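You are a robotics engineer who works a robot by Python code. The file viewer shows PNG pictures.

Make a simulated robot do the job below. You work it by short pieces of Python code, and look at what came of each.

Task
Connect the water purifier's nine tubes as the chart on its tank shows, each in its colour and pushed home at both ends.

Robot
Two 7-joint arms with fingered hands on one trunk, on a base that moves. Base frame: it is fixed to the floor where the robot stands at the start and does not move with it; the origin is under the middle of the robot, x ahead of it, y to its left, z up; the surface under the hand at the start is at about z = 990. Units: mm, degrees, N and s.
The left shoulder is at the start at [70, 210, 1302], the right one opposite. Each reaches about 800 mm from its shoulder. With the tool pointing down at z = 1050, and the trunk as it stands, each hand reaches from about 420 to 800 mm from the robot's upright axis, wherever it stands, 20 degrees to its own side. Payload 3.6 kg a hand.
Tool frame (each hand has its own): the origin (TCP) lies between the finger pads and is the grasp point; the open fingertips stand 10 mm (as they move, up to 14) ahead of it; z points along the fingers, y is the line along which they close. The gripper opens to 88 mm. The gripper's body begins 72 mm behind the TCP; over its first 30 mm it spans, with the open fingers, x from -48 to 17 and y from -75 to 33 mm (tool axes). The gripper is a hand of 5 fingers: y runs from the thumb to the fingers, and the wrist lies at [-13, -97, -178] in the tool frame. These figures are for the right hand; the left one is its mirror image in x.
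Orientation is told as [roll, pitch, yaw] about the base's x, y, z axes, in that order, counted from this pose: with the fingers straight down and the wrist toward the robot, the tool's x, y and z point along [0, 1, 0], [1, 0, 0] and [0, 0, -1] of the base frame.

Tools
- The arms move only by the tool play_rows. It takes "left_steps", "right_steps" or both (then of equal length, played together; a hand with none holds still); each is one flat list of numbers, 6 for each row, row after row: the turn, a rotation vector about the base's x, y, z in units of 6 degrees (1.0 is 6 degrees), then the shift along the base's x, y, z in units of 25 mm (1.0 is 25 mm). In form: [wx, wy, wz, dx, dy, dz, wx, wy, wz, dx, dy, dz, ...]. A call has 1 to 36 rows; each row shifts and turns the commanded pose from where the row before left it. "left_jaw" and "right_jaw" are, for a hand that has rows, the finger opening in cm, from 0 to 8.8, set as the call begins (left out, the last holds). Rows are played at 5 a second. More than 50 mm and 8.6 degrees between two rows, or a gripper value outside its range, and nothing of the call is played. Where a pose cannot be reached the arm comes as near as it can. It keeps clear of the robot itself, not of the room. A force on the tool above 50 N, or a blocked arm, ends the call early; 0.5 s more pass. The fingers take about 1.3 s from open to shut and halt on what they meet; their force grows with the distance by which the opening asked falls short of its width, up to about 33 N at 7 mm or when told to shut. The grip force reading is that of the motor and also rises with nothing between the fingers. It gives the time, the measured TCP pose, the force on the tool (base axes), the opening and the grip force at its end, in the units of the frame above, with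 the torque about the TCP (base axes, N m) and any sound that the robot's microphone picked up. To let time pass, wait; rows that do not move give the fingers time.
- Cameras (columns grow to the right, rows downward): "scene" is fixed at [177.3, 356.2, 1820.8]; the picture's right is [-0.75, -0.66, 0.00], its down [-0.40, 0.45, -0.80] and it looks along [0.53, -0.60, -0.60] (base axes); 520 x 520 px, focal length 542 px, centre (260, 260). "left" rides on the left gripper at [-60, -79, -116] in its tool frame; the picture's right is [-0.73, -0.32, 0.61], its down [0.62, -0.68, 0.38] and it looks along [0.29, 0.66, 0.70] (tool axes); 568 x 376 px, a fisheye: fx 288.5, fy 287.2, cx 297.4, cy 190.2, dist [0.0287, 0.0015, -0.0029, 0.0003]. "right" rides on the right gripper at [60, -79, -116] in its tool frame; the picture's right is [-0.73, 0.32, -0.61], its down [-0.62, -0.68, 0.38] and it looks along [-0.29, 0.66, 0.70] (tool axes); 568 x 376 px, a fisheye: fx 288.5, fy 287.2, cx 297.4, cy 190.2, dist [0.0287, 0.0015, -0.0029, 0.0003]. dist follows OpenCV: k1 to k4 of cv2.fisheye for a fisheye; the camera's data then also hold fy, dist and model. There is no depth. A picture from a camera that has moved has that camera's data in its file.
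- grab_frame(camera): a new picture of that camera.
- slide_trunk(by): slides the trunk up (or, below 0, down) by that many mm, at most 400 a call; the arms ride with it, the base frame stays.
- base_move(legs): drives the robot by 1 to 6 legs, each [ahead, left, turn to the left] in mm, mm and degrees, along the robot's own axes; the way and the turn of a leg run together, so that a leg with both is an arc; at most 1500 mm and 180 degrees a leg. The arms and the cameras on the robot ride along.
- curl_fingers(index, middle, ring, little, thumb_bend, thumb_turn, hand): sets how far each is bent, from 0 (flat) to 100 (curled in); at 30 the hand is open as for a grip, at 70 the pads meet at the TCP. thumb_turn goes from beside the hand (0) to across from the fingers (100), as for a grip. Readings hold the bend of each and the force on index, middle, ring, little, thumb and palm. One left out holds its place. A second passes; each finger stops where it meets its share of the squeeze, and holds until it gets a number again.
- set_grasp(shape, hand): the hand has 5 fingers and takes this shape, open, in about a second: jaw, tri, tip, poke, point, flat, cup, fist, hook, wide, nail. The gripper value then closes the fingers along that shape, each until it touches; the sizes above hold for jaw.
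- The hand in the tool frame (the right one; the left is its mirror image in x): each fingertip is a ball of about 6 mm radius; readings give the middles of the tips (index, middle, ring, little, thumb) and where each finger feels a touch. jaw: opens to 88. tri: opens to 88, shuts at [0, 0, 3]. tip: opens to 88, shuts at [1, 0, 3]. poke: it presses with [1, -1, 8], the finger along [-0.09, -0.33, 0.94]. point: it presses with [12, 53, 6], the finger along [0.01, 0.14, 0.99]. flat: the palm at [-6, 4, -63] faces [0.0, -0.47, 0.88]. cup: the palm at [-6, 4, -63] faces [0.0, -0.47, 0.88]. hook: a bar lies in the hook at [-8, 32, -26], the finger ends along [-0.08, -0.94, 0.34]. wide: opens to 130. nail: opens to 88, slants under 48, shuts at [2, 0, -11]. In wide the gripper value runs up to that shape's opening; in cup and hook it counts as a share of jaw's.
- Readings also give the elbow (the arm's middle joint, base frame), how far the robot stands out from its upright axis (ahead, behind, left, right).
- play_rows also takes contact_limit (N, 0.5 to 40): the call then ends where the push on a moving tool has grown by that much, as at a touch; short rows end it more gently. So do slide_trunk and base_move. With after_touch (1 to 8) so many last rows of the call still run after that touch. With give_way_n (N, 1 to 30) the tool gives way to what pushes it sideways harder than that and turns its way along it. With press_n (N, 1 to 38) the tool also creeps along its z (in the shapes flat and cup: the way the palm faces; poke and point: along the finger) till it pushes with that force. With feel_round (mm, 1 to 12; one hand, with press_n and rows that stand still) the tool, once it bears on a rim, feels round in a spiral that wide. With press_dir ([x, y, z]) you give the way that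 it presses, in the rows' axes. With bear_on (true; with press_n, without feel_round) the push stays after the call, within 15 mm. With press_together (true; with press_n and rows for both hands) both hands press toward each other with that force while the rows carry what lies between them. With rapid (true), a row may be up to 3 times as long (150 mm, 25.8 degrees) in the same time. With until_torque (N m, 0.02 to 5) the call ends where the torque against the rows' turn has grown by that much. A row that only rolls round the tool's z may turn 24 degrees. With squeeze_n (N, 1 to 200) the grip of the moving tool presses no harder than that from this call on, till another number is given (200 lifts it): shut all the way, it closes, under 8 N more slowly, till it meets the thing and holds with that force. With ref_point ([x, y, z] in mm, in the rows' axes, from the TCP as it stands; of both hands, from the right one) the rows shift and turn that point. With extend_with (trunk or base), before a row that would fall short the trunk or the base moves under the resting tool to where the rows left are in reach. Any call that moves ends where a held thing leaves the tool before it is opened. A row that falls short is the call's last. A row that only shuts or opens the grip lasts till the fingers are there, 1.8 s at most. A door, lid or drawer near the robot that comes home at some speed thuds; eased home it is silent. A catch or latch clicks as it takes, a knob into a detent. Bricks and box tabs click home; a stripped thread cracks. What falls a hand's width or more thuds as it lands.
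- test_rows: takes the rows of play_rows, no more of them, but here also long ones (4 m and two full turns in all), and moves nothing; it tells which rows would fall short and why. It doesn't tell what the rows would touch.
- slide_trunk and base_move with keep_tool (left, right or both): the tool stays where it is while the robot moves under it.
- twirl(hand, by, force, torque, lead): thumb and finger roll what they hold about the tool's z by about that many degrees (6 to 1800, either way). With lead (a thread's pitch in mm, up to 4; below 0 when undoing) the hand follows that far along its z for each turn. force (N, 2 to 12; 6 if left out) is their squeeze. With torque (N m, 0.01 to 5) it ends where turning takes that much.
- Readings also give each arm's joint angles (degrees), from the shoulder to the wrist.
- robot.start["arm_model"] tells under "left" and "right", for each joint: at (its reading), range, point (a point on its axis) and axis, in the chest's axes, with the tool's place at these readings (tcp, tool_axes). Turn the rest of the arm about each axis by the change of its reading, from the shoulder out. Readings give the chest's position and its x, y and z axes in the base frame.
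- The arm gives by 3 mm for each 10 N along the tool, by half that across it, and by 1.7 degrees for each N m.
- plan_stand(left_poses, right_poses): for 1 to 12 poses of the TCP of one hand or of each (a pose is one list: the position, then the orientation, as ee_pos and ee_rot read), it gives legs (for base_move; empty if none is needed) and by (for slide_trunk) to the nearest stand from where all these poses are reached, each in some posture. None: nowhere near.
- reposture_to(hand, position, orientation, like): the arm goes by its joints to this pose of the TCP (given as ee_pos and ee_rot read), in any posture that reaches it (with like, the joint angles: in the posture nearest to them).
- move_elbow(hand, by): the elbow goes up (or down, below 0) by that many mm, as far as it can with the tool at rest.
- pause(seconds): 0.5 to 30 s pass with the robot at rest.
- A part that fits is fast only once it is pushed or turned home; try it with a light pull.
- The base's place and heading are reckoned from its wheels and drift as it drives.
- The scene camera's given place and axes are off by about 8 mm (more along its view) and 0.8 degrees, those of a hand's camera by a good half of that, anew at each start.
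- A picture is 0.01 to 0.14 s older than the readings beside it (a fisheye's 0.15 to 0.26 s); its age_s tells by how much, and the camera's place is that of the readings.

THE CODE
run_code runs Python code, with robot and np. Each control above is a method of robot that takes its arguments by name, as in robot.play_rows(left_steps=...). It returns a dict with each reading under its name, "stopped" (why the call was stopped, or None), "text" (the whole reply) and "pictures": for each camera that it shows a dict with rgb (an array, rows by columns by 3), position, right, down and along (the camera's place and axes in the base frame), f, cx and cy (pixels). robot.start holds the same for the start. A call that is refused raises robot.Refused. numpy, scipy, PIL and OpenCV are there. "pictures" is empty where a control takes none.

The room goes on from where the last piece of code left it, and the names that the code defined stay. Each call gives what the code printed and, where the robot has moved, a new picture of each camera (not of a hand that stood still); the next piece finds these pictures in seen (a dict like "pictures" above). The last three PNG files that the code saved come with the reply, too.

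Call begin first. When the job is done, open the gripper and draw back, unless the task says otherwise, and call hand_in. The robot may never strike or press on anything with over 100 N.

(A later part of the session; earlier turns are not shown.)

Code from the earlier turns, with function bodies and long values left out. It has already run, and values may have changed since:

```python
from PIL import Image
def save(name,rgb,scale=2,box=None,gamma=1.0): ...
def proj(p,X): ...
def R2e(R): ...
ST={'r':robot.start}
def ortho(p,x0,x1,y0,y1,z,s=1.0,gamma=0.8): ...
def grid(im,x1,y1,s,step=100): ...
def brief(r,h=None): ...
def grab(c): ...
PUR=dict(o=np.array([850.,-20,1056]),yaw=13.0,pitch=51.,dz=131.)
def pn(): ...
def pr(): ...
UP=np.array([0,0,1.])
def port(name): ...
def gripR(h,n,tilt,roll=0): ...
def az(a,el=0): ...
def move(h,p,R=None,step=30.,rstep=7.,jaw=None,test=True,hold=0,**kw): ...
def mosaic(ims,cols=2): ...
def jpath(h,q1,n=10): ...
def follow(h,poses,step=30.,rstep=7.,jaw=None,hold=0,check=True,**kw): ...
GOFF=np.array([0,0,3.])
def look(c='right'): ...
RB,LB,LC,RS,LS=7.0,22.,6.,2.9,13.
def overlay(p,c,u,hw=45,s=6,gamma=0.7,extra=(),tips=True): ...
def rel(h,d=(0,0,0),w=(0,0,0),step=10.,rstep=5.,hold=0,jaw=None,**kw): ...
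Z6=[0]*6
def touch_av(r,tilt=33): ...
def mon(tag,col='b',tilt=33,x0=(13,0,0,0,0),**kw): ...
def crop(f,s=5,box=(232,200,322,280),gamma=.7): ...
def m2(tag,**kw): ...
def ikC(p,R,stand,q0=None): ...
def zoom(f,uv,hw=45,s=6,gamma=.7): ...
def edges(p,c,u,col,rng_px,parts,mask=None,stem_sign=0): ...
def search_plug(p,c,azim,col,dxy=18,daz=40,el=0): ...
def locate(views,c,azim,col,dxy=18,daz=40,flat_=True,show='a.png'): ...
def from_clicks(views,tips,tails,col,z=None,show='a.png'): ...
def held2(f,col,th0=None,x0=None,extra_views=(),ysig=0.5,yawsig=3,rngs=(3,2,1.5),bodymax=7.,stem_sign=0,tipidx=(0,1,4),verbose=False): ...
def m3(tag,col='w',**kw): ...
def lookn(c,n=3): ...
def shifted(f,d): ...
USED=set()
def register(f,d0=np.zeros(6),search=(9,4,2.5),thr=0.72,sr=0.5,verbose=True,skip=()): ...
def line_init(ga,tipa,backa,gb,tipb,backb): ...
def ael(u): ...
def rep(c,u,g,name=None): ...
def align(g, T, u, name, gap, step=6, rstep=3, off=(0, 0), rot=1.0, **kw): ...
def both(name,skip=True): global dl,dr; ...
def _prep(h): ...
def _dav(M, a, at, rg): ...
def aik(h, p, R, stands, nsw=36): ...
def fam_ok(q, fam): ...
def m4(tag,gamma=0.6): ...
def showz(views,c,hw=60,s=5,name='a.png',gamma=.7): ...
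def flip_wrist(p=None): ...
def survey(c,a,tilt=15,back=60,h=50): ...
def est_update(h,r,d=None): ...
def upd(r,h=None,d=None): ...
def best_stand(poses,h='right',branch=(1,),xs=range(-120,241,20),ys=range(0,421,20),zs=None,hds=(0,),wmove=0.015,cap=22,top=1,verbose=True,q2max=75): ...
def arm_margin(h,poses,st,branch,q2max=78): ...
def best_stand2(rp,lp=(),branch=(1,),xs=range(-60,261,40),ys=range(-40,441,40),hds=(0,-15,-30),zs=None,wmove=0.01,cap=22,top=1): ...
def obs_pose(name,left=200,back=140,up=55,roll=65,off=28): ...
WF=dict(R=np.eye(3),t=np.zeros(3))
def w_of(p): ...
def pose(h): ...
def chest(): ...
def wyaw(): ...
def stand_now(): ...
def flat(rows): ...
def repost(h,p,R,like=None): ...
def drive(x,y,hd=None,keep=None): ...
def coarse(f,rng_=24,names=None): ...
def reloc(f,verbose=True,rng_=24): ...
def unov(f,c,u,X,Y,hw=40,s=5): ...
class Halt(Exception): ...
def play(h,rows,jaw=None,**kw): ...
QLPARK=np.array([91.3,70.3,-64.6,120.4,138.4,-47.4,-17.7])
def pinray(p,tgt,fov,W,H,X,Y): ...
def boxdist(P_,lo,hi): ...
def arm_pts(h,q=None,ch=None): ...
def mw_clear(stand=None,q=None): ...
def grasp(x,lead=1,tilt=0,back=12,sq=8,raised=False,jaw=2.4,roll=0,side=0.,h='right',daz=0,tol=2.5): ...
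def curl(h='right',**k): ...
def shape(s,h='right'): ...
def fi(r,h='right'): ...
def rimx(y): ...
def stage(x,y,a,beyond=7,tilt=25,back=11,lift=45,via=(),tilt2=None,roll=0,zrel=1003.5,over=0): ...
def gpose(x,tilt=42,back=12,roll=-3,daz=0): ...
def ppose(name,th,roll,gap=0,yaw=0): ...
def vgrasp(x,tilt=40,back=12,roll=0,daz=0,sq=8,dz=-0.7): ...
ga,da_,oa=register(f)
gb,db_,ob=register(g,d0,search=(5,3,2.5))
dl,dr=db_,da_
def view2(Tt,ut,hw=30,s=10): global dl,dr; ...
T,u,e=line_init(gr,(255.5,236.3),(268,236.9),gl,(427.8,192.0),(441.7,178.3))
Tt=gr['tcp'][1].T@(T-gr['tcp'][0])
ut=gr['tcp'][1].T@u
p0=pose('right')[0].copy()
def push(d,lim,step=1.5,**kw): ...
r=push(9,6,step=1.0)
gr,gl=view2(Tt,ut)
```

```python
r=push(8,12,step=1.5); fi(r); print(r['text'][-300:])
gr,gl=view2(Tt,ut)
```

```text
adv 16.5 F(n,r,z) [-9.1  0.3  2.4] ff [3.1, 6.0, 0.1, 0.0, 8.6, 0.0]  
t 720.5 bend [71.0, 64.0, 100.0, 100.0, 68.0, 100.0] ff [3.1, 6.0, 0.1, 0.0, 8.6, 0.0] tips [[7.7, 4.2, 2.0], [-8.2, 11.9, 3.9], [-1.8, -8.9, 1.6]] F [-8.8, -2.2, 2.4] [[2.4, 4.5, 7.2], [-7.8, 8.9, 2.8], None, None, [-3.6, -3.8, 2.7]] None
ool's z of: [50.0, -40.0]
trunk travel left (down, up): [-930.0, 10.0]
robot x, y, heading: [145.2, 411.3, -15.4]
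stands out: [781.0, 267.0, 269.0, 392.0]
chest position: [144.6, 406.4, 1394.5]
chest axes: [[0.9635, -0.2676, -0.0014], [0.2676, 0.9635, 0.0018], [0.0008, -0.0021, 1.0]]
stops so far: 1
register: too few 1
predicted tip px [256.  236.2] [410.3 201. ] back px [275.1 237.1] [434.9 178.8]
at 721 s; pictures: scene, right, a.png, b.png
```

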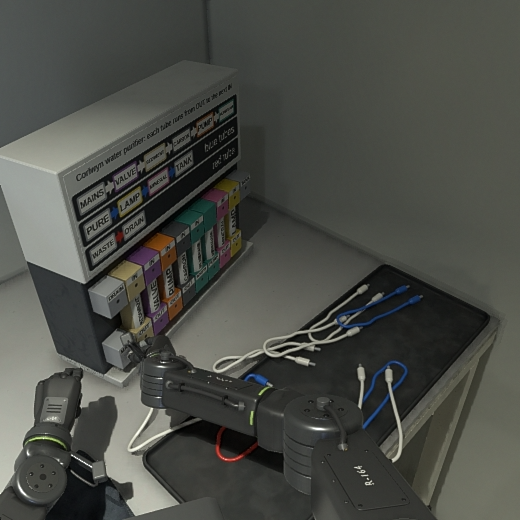

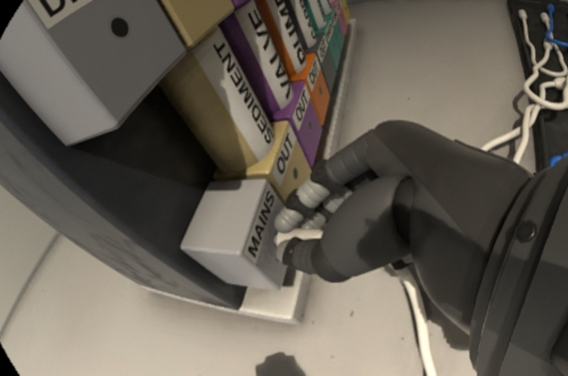

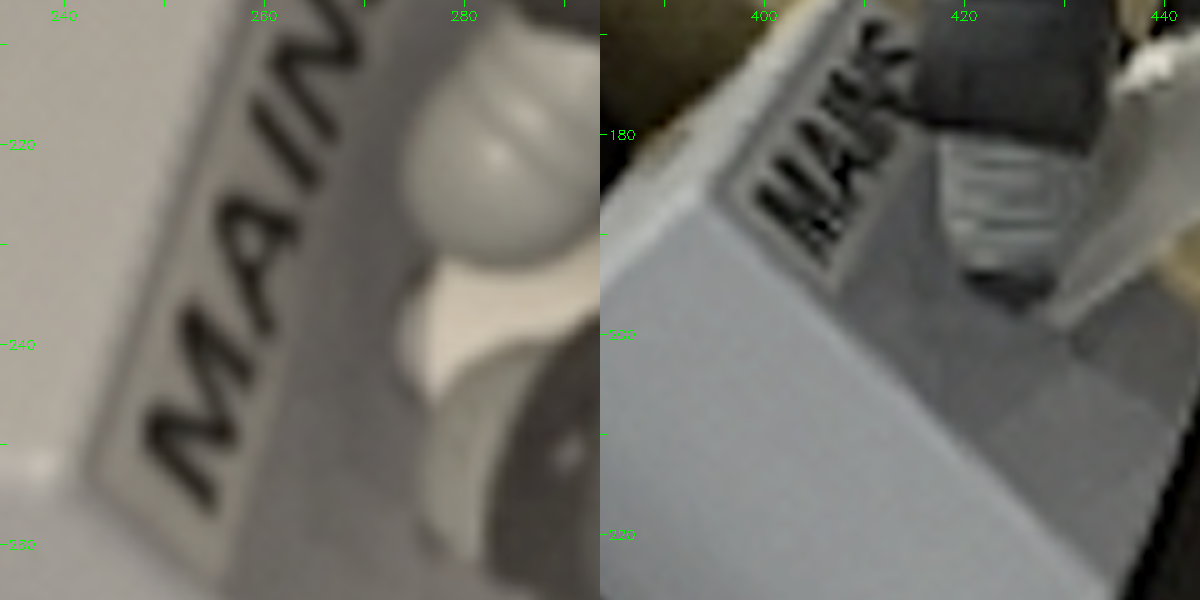

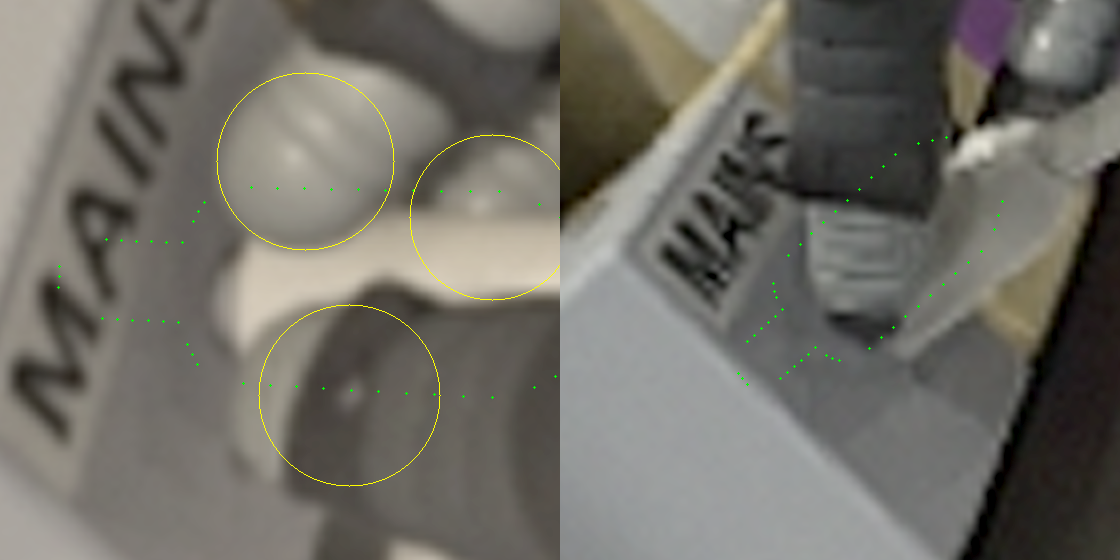

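```python
r=rel('right',-pn()*3.5,step=2,hold=1); fi(r)
r=play('right',[Z6]*3,jaw=2.6,squeeze_n=200); fi(r)
r=rel('right',-pn()*16+UP*6,step=4,hold=2); fi(r)
USED=set(USED)|{'L0'}
fl=lookn('left',4); fr=lookn('right',2); gl,dl,_=register(fl,dl,search=(3,2.5)); gr,dr,_=register(fr,dr,search=(5,2.5))
c=port('L0')-10*pn()
Image.fromarray(mosaic([zoom(g,proj(g,c)[0],30,10,0.8) for g in (gr,gl)])).save('a.png')
Image.fromarray(mosaic([overlay(v,port('L0')-4*pn(),pn(),hw=35,s=8) for v in (gr,gl)],2)).save('b.png')
```

```text
t 721.2 bend [71.0, 64.0, 100.0, 100.0, 68.0, 100.0] ff [4.5, 6.2, 0.0, 0.0, 7.9, 0.1] tips [[6.4, 4.9, 2.7], [-8.0, 13.0, 3.6], [-0.9, -7.8, 2.2]] F [-4.6, -0.1, 2.2] [[4.2, 4.8, 6.8], [-8.0, 8.6, 3.0], None, None, [-3.0, -4.0, 2.5]] None
t 723.5 bend [58.0, 58.0, 95.0, 95.0, 59.0, 100.0] ff [0.0, 0.1, 0.0, 0.0, 0.0, 0.1] tips [[7.9, 18.9, 3.8], [-7.1, 19.3, 3.7], [0.2, -20.4, 2.6]] F [-0.74, 0.01, 0.47] None None
t 725.1 bend [58.0, 58.0, 95.0, 96.0, 59.0, 100.0] ff [0.0, 0.0, 0.0, 0.0, 0.0, 0.0] tips [[6.7, 17.4, 4.1], [-7.1, 19.3, 3.7], [0.2, -20.4, 2.6]] F [-0.1, 0.2, 0.41] None None
register: too few 1
reg right [ 1.42 -1.62  0.4  -0.05  0.24  0.07] {'L1': 0.04, 'L2': 0.09, 'L3': 0.04, 'U0': 0.01}
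at 725 s; pictures: scene, right, a.png, b.png
```

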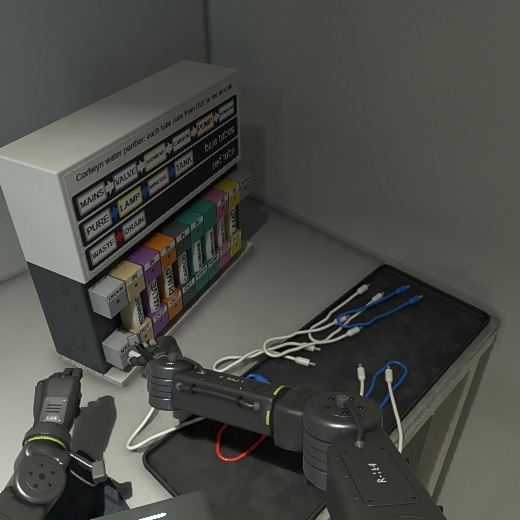

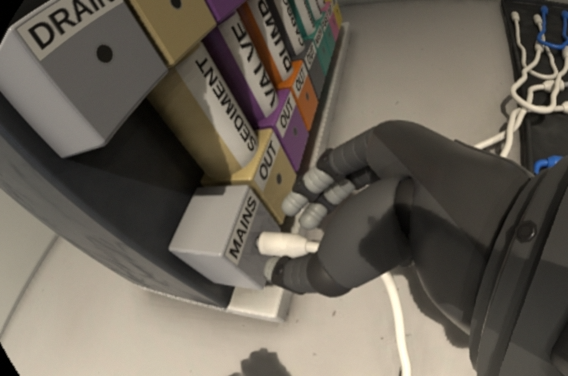

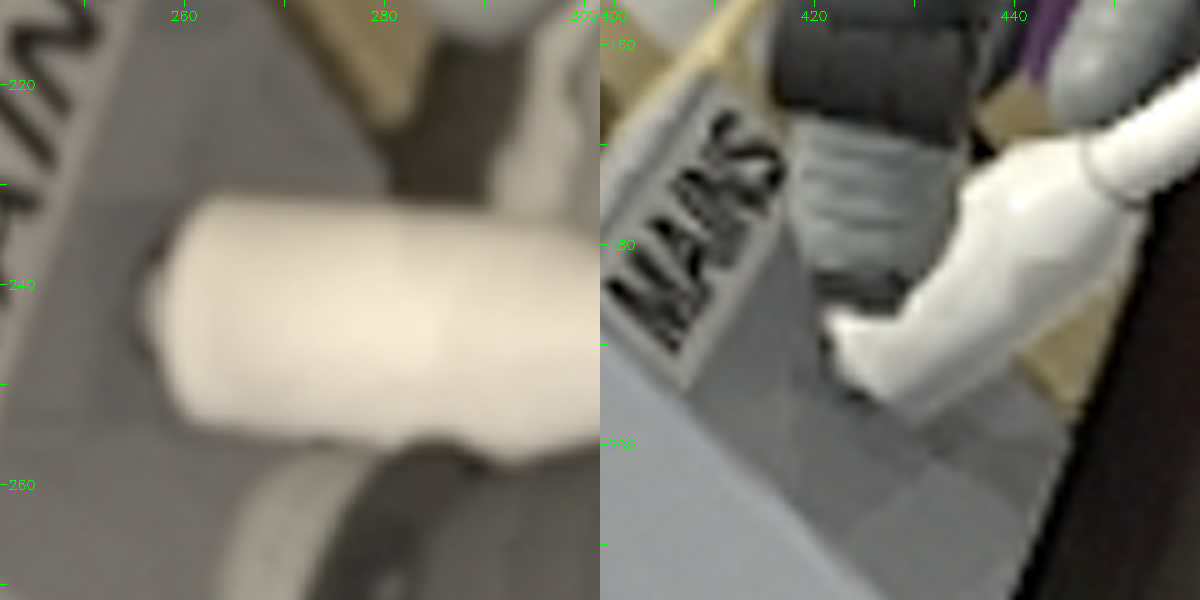

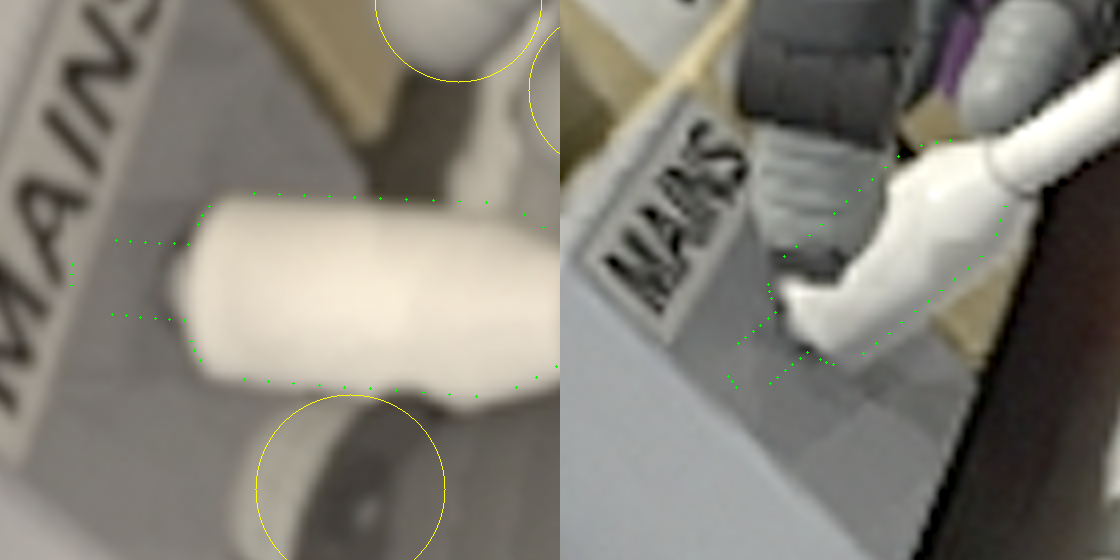

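```python
def tcp_err(g):  # registered minus believed position of the tool
    return g['tcp'][0]-pose('right')[0]
err=tcp_err(gr); print('err',err)
R=gripR('right',az(PUR['yaw']-3),65,8); c=port('L0')-32*pn(); p=c-R@np.array([-0.8,1.2,3.5])-err
r=move('right',p,R,step=4,rstep=3,hold=1); fi(r); f0=look()
r=play('right',[Z6]*7,jaw=0,squeeze_n=14); fi(r); f1=look(); g1=lookn('left',2)
p0=pose('right')[0].copy()
r=push(14,20,step=1.5); fi(r); f2=look(); g2=lookn('left',2)
Image.fromarray(mosaic([zoom(g,(280,237),40,5,.8) for g in (f0,f1,f2)]+[zoom(g,(435,180),40,5,.8) for g in (g1,g2)],3)).save('a.png')
```

```text
err [ 0.97 -1.64  0.14]
t 726.1 bend [58.0, 58.0, 95.0, 96.0, 59.0, 100.0] ff [0.0, 0.1, 0.0, 0.0, 0.0, 0.0] tips [[6.7, 17.4, 4.1], [-7.1, 19.3, 3.7], [0.2, -20.4, 2.6]] F [0.1, 0.3, 0.3] None None
t 728.3 bend [67.0, 70.0, 98.0, 99.0, 70.0, 100.0] ff [7.3, 2.2, 0.0, 0.0, 4.6, 0.0] tips [[7.9, 5.8, 4.4], [-6.7, 5.9, 4.3], [0.4, -8.7, 3.7]] F [-1.1, -1.32, 0.57] [[5.8, 4.1, 5.9], [-3.8, 3.1, 7.3], None, None, [1.5, -4.4, 5.6]] None
HEARD snap
adv 6.3 F(n,r,z) [-21.1   1.1   0.9] ff [10.4, 9.5, 0.1, 0.1, 10.5, 0.1]  snap
t 730.6 bend [68.0, 70.0, 98.0, 99.0, 70.0, 100.0] ff [10.4, 9.5, 0.1, 0.1, 10.5, 0.1] tips [[7.9, 5.8, 4.4], [-8.1, 4.6, 2.9], [-1.0, -9.1, 2.7]] F [-20.4, -5.6, 0.9] [[6.2, 4.0, 6.2], [-4.0, 3.3, 8.5], None, None, [0.1, -5.2, 4.7]] None
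at 731 s; pictures: scene, right, left, a.png
```

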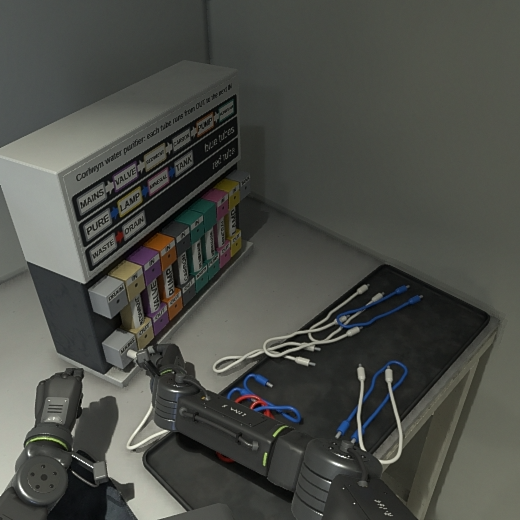

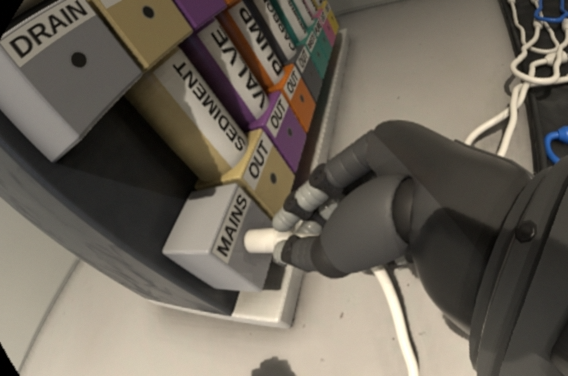

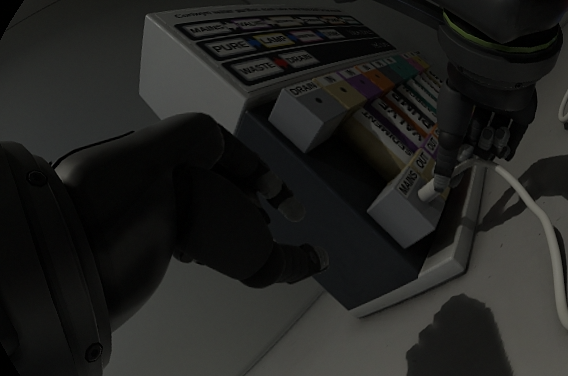

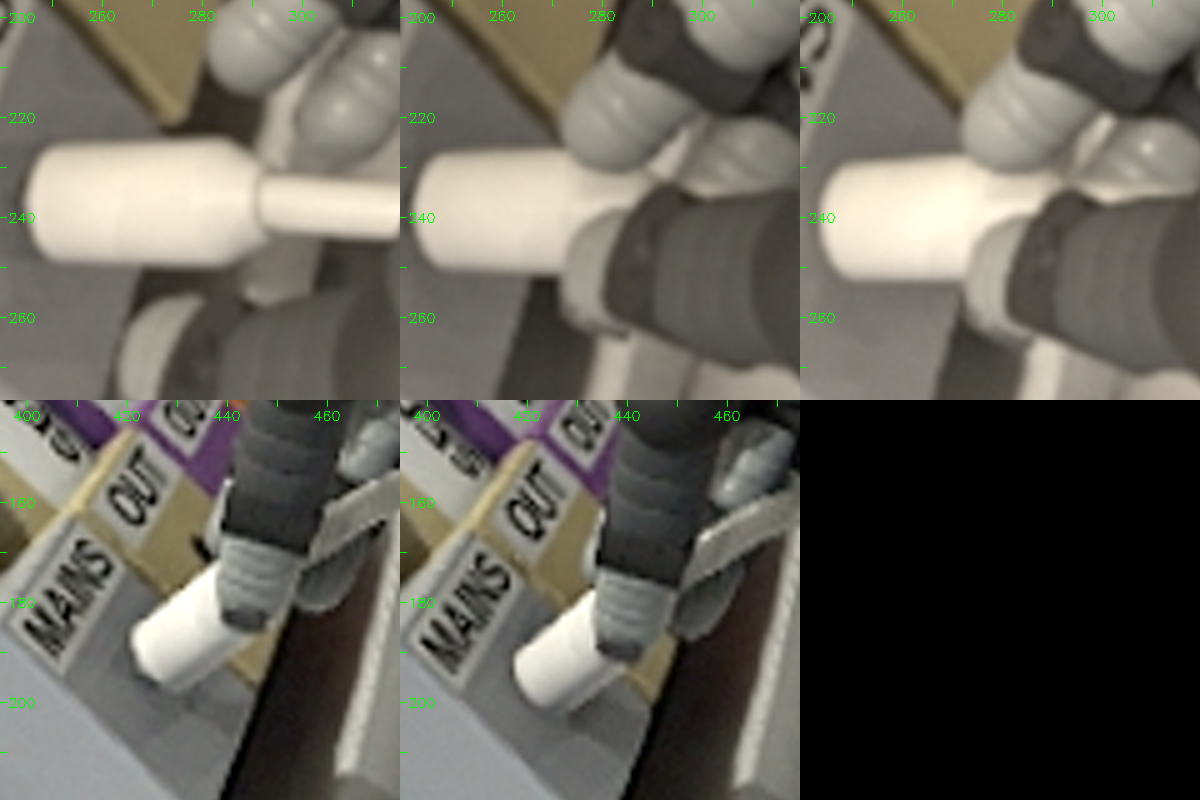

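```python
DONE={'L0':'W1'}
r=rel('right',-pn()*5,step=2.5,hold=1); fi(r)
r=play('right',[Z6]*2,jaw=3.0,squeeze_n=200); fi(r)
r=rel('right',-pn()*10+UP*25,step=6,hold=1)
r=move('right',[730,-50,1125],gripR('right',az(12),45,10),step=15,hold=2)
fl=lookn('left',4); f=look(); gl,dl,_=register(fl,dl,search=(3,2.5)); g,d,obs=reloc(f); f=look()
c=port('L0')-10*pn()
Image.fromarray(mosaic([overlay(v,port('L0'),pn(),hw=35,s=8) for v in (g,gl)],2)).save('b.png')
s=grab('scene'); save('c.png',s['rgb'],3,(60,280,420,520))
```

```text
t 731.4 bend [68.0, 70.0, 98.0, 99.0, 70.0, 100.0] ff [10.0, 6.2, 0.0, 0.0, 8.4, 0.1] tips [[7.9, 5.8, 4.4], [-8.1, 4.6, 2.9], [-1.0, -9.1, 2.7]] F [-13.4, -4.8, 3.2] [[6.9, 4.0, 6.4], [-4.3, 3.2, 8.1], None, None, [0.2, -4.9, 5.0]] None
t 734.8 bend [57.0, 56.0, 95.0, 96.0, 57.0, 100.0] ff [0.1, 0.1, 0.0, 0.0, 0.0, 0.0] tips [[7.1, 21.1, 2.9], [-6.9, 20.8, 5.1], [0.3, -21.5, 3.1]] F [-0.24, 0.13, 0.13] None None
register: too few 0
reg right [ 1.19  0.67 -1.43  0.05 -0.57  0.01] {'L1': 0.03, 'L2': 0.13, 'L3': 0.09, 'L4': 0.18, 'L5': 0.05, 'L6': 0.06, 'L7': 0.06, 'U0': 0.06, 'U1': 0.09, 'U2': 0.06, 'U3': 0.07}
at 738 s; pictures: scene, right, left, b.png, c.png
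```

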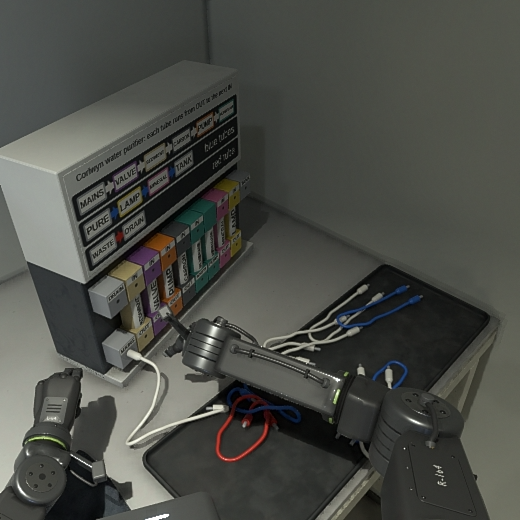

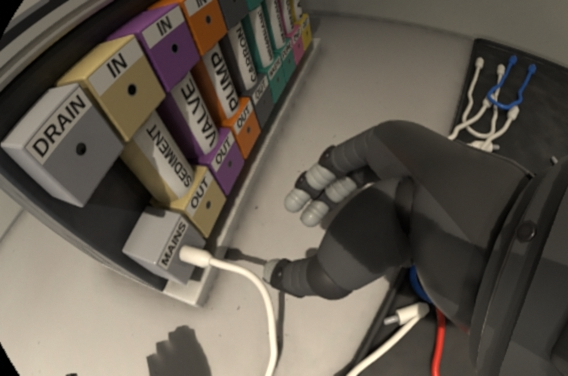

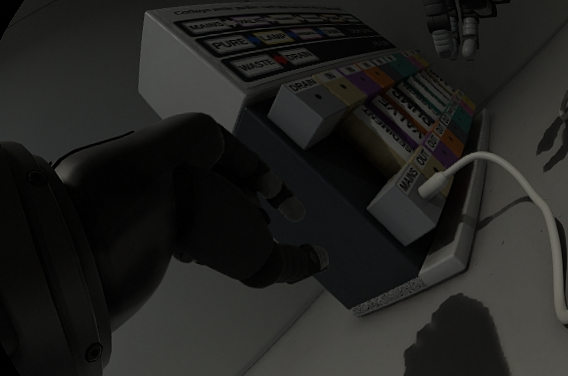

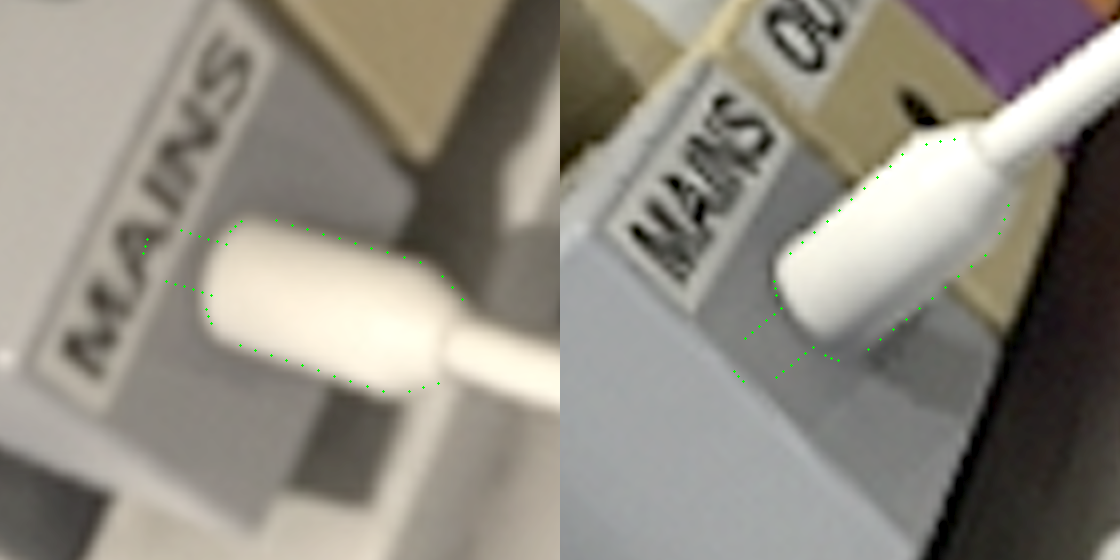

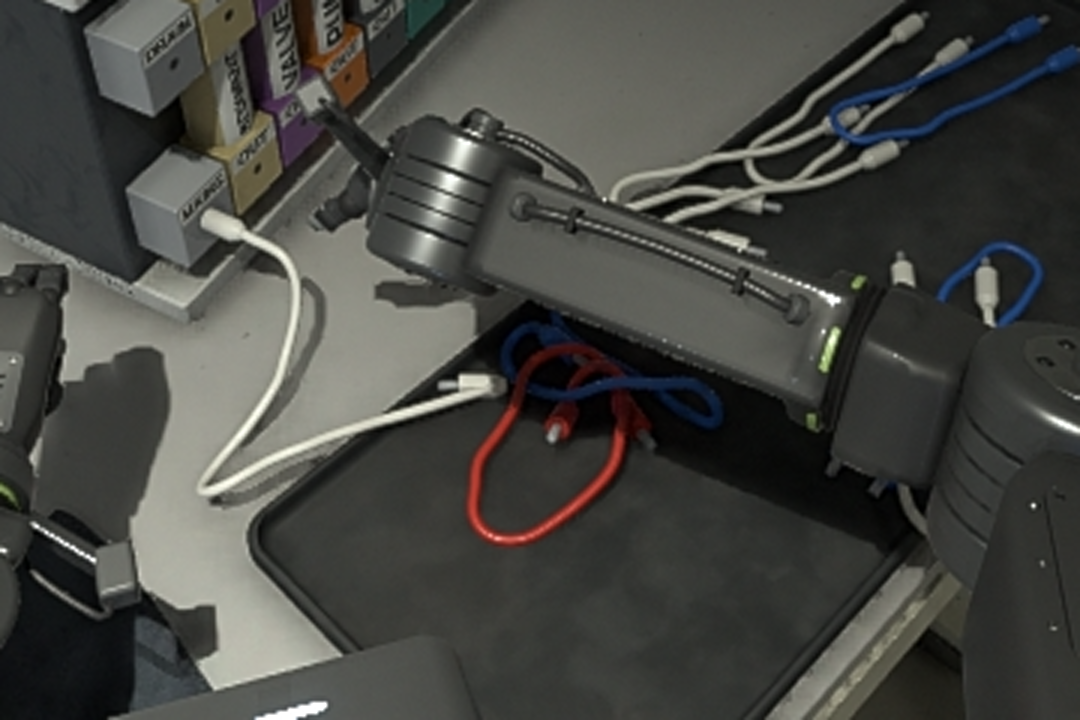

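```python
r=rel('left',(0,0,30),hold=1)
r=drive(-30,380,-15); print('mw',mw_clear())
q0=np.array(ST['r']['left_joint angles']); print([round(mw_clear(None,q0+(np.array(QLPARK)-q0)*k/8)) for k in range(9)])
P=jpath('left',np.array(QLPARK),6); print([p.round() for p,_ in P])
```

```text
base [ -32.1  379.6  -15.4 1394.2] None
mw 262.427092479268
[262, 220, 181, 153, 146, 163, 197, 237, 277]
[array([ 626.,  114., 1228.]), array([ 612.,  158., 1307.]), array([ 575.,  209., 1372.]), array([ 519.,  265., 1417.]), array([ 452.,  323., 1440.]), array([ 382.,  382., 1442.])]
at 741 s; pictures: scene, right, left
```

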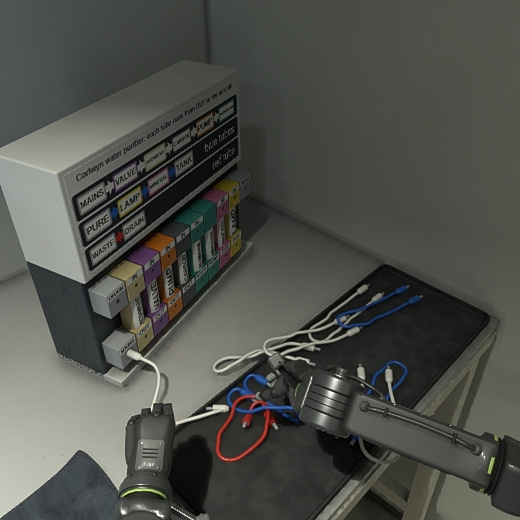

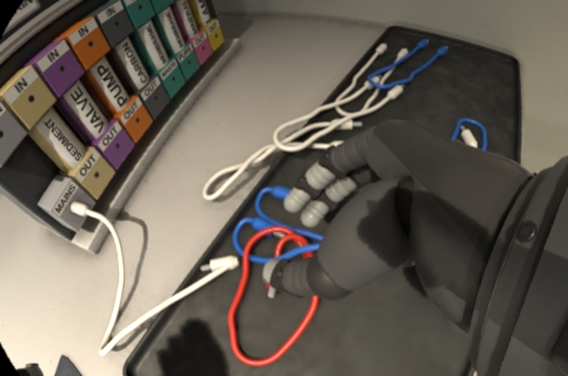

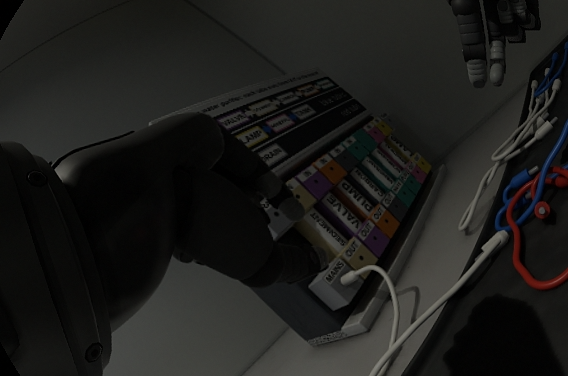

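```python
r=follow('left',P,hold=1); brief(r,'left')
r=move('right',[520,-30,1150],gripR('right',az(30),25,10),hold=1)
r=drive(60,90,0); brief(r,'right')
r=move('right',[560,-300,1170],gripR('right',az(20),25,20),hold=2)
f=look(); g,d,obs=reloc(f); f=look(); s=grab('scene')
im=grid(ortho(f,380,950,-680,-50,1002,1.6),950,-50,1.6,50); Image.fromarray(im).save('a.png')
save('c.png',s['rgb'],3,(120,230,520,500))
```

```text
left pos [380.3, 378.8, 1440.1] rot [-17.2, -33.4, -80.0] F [-0.3, 0.8, -0.6] open 18.8 grip 0.0 q [96.5, 71.8, -71.2, 121.1, 141.0, -45.6, -20.3] elbow [281.9, 804.4, 1422.7]
stopped None base [-36.3, 379.6, -16.0] out [709.0, 267.0, 563.0, 488.0] chest [-31.6, 378.9, 1396.7]
base [  59.1   91.4   -0.3 1388.2] None
right pos [692.3, -169.9, 1149.6] rot [25.2, 9.9, -45.4] F [-1.1, -0.2, -0.3] open 29.9 grip 0.1 q [61.2, 46.4, -60.0, 89.4, 44.8, -72.7, 93.9] elbow [325.6, -327.4, 1292.1]
stopped None base [52.0, 90.5, -0.9] out [678.0, 267.0, 563.0, 491.0] chest [57.4, 90.8, 1388.2]
reg right [1.91 2.11 0.85 0.07 0.14 0.51] {'L3': 0.02, 'L4': 0.04, 'L5': 0.02, 'L6': 0.07, 'L7': 0.05, 'L8': 0.04, 'U5': 0.04}
at 755 s; pictures: scene, right, left, a.png, c.png
```

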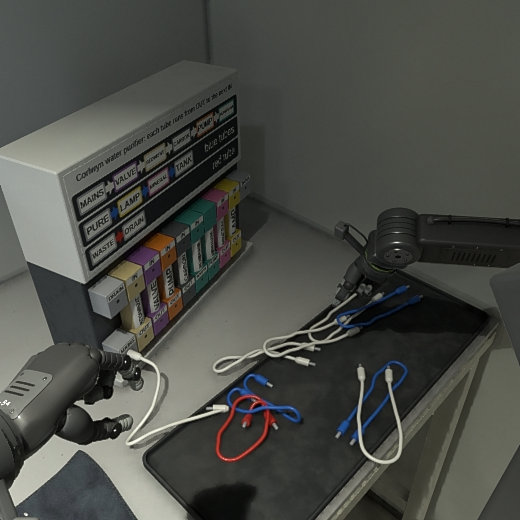

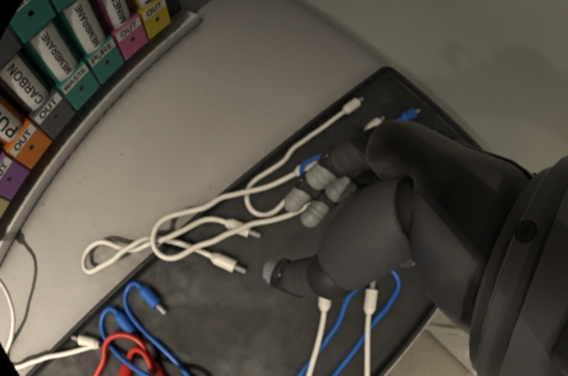

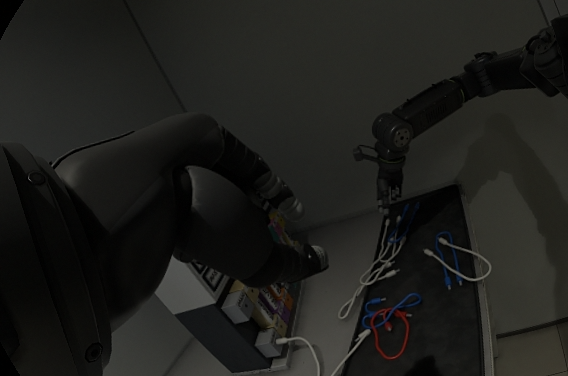

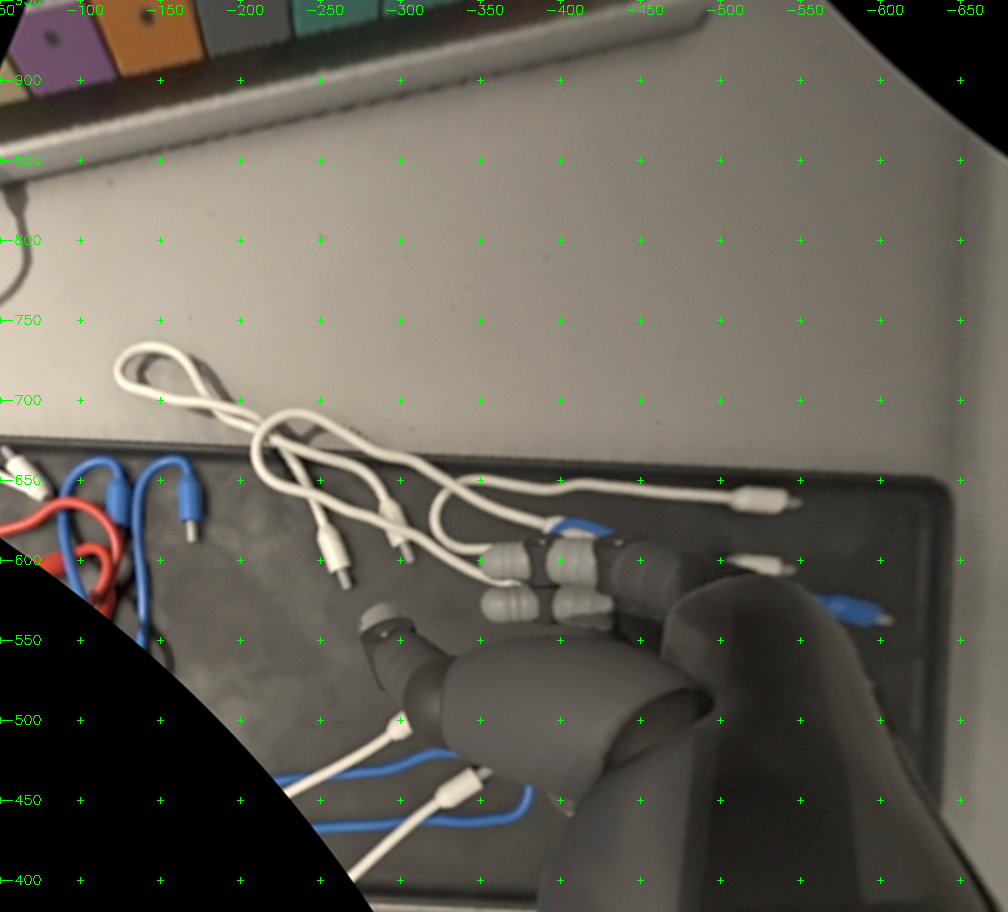

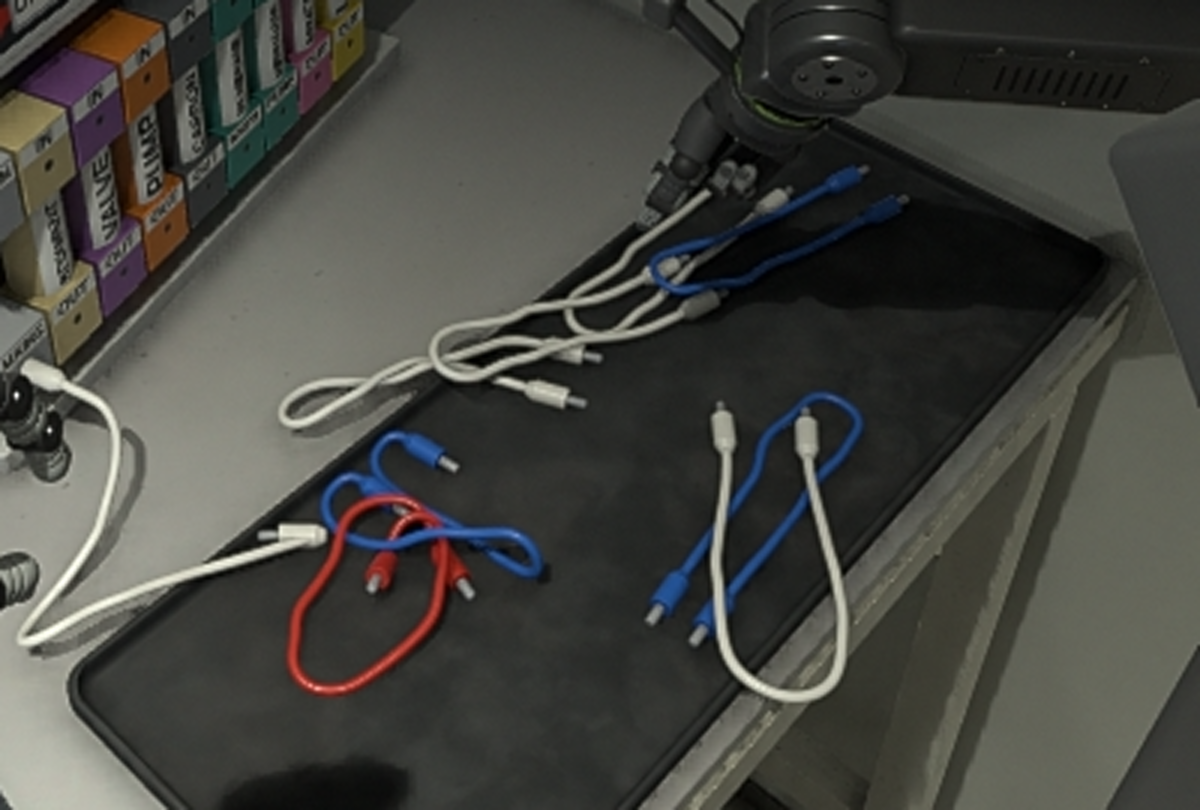

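```python
ST_=np.array([(xx,yy,hd,zz) for xx in range(-40,241,40) for yy in range(-200,441,40) for hd in (15,0,-15,-30) for zz in (1390,)],float)
def bm(poses,br=(1,),st=ST_):
    t,q=arm_margin('right',poses,st,br); j=t.argmax(); return round(t[j]),st[j][:3].astype(int).tolist()
for y in (-420,-250):
  for a in (-45,-30,-15,0,20,45,130,150,170):
    xx=np.array([rimx(y)+(35 if abs(a)<90 else -30),y,998,a,-17]); print(y,a,'C',bm([gpose(xx,40,12,0)]),'A',bm([gpose(xx,40,12,0)],(0,)))
for n in ('L8','L6','U9','U7','L3','U5'):
    print(n,port(n).round(),bm([ppose(n,57,8,g,3) for g in (0,40)]))
```

```text
-420 -45 C (30, [240, 320, 15]) A (30, [240, 320, 15])
-420 -30 C (32, [160, 280, 15]) A (32, [160, 280, 15])
-420 -15 C (42, [160, 280, 15]) A (42, [160, 280, 15])
-420 0 C (48, [200, 280, 0]) A (44, [240, 320, 0])
-420 20 C (57, [200, 240, 0]) A (51, [240, 280, 0])
-420 45 C (62, [200, 160, 0]) A (53, [40, 80, 15])
-420 130 C (28, [120, -80, 15]) A (32, [200, -40, 0])
-420 150 C (19, [240, -40, 0]) A (22, [240, -40, 0])
-420 170 C (14, [160, -120, 15]) A (16, [240, -80, 0])
-250 -45 C (22, [200, 440, 15]) A (22, [200, 440, 15])
-250 -30 C (32, [160, 440, 15]) A (32, [160, 440, 15])
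-250 -15 C (40, [160, 440, 15]) A (40, [160, 440, 15])
-250 0 C (47, [120, 400, 15]) A (41, [120, 400, 15])
-250 20 C (56, [240, 440, 0]) A (46, [160, 400, 0])
-250 45 C (62, [200, 320, 0]) A (54, [40, 240, 15])
-250 130 C (50, [120, -120, 15]) A (43, [200, 40, 0])
-250 150 C (42, [200, -80, 15]) A (42, [160, -80, 15])
-250 170 C (34, [240, -120, 0]) A (34, [240, -120, 0])
L8 [ 925. -407. 1059.] (46, [240, 120, 0])
L6 [ 903. -309. 1059.] (43, [240, 200, -15])
U9 [ 936. -456. 1189.] (46, [160, 80, 15])
U7 [ 914. -358. 1189.] (48, [160, 200, 15])
L3 [ 870. -163. 1059.] (46, [240, 360, -15])
U5 [ 892. -260. 1189.] (52, [240, 360, 0])
at 755 s; pictures: none, as the robot has not moved
```

```python
STS=np.array([(xx,yy,hd,1390) for xx in range(-60,241,20) for yy in range(-160,461,20) for hd in (15,0,-15) if not (hd!=0 and xx>205)],float)
def plan(poses,cap=20,wmove=0.008,top=1,br=(1,),sts=None,q2max=78):
    s0=stand_now(); st=np.r_[STS if sts is None else sts,[s0]]; st[:,3]=s0[3]
    # cheap pre-filter on the first and last pose
    t0,_=arm_margin('right',[poses[0]],st,br,q2max); k=np.where((t0>0)|(np.arange(len(st))==len(st)-1))[0]; st=st[k]
    t,q=arm_margin('right',poses,st,br,q2max)
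    d=np.linalg.norm((st-s0)*[1,1,5,0],axis=1); sc=np.minimum(t,cap)-wmove*d+0.03*t-2*(d>1)
    for j in np.argsort(-sc)[:top]: print('stand',st[j][:3].round(),'margin',round(t[j]),'now',round(t[-1]),[a[j].round().astype(int).tolist() for a in (q[0],q[-1])])
    return st[sc.argmax()]
def pick_pose(x,lead=1,tilt=25,roll=0,back=11):
    u=az(x[3]); R=gripR('right',lead*u,tilt,roll); return np.array(x[:3])-back*u-R@GOFF,R
def put_pose(y,a,lead=1,tilt=25,roll=0,back=11,beyond=5,zrel=1003.5):
    u=az(a); side=1 if u[0]>0 else -1; tail=np.array([rimx(y)+side*beyond,y,0]); c=tail+u*(28-back)*0.96; c[2]=zrel+(0 if side>0 else 2.5)
    R=gripR('right',lead*u,tilt,roll); return c-R@GOFF,R
xb=np.array([566,-597,1002,-107,0])
for a in (-45,-30,-15):
    for ro in (0,15):
        print(a,ro); plan([pick_pose(xb,-1,0),put_pose(-430,a,-1,0,ro)])
```

```text
-45 0
stand [120.  40.   0.] margin 24 now -50 [[15, 76, -38, 65, 88, -27, -2], [64, 52, -89, 32, 140, -57, -87]]
-45 15
stand [120.  40.   0.] margin 24 now -50 [[15, 76, -38, 65, 88, -27, -2], [73, 47, -108, 32, 135, -57, -75]]
-30 0
stand [180. -40. -15.] margin 28 now -50 [[20, 65, -36, 89, 52, -42, 24], [73, 40, -102, 52, 135, -53, -85]]
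-30 15
stand [140.  40.   0.] margin 20 now -50 [[-1, 78, -23, 69, 87, -26, -1], [74, 49, -110, 36, 136, -61, -88]]
-15 0
stand [200. -40. -15.] margin 18 now -50 [[12, 66, -29, 92, 51, -41, 24], [77, 37, -112, 49, 146, -61, -101]]
-15 15
stand [200.  20. -15.] margin 20 now -50 [[58, 74, -88, 79, 75, -23, 17], [82, 33, -123, 42, 140, -61, -98]]
at 755 s; pictures: none, as the robot has not moved
```

```python
sts=STS[STS[:,1]>=20]
st=plan([pick_pose(xb,-1,0),put_pose(-430,-32,-1,0,5)],sts=sts,top=3)
r=drive(*st[:3],keep='right'); brief(r,'right')
r=move('right',[620,-380,1150],gripR('right',az(35),20,15),hold=2); brief(r,'right')
f=look(); g,d,obs=reloc(f)
r=move('right',[530,-540,1085],gripR('right',az(60),5,0),hold=2); brief(r,'right'); f=look()
im=grid(ortho(f,480,740,-680,-340,1002,3),740,-340,3,50); Image.fromarray(im).save('a.png')
```

```text
stand [180.  20. -15.] margin 21 now -50 [[61, 70, -91, 75, 77, -24, 15], [73, 35, -105, 36, 138, -60, -91]]
stand [200.  20. -15.] margin 24 now -50 [[58, 74, -88, 79, 75, -23, 17], [76, 41, -110, 47, 140, -55, -89]]
stand [200.  40. -15.] margin 21 now -50 [[54, 73, -83, 73, 84, -24, 6], [73, 40, -105, 39, 138, -60, -92]]
base [ 182.6   16.6  -14.8 1391.3] None
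right pos [548.7, -306.1, 1169.7] rot [24.9, 20.0, -70.8] F [0.0, -0.7, -0.2] open 29.9 grip 0.1 q [78.6, 67.7, -86.5, 134.2, 55.2, -81.2, 136.1] elbow [247.0, -504.6, 1364.5]
stopped None base [174.9, 15.0, -15.8] out [480.0, 267.0, 562.0, 545.0] chest [177.9, 18.0, 1391.3]
right pos [606.0, -388.8, 1150.9] rot [19.8, 14.9, -55.9] F [0.6, 0.0, -0.1] open 29.9 grip 0.0 q [83.0, 67.3, -92.3, 112.6, 60.3, -66.1, 101.3] elbow [249.5, -509.1, 1372.2]
stopped None base [174.8, 15.1, -15.8] out [567.0, 267.0, 562.0, 549.0] chest [177.9, 16.0, 1391.1]
reg right [ 0.25 -1.15  0.8   0.24  0.04 -0.18] {'L4': 0.01, 'L5': 0.02, 'L6': 0.02, 'L7': 0.02, 'L8': 0.02}
right pos [513.4, -546.9, 1083.8] rot [5.1, 0.2, -30.7] F [-0.3, 0.0, 0.0] open 29.9 grip 0.1 q [73.3, 86.5, -96.8, 104.4, 55.0, -37.0, 53.9] elbow [145.3, -508.0, 1376.2]
stopped None base [174.8, 15.1, -15.8] out [529.0, 267.0, 561.0, 574.0] chest [177.5, 15.5, 1391.1]
at 762 s; pictures: scene, right, left, a.png
```

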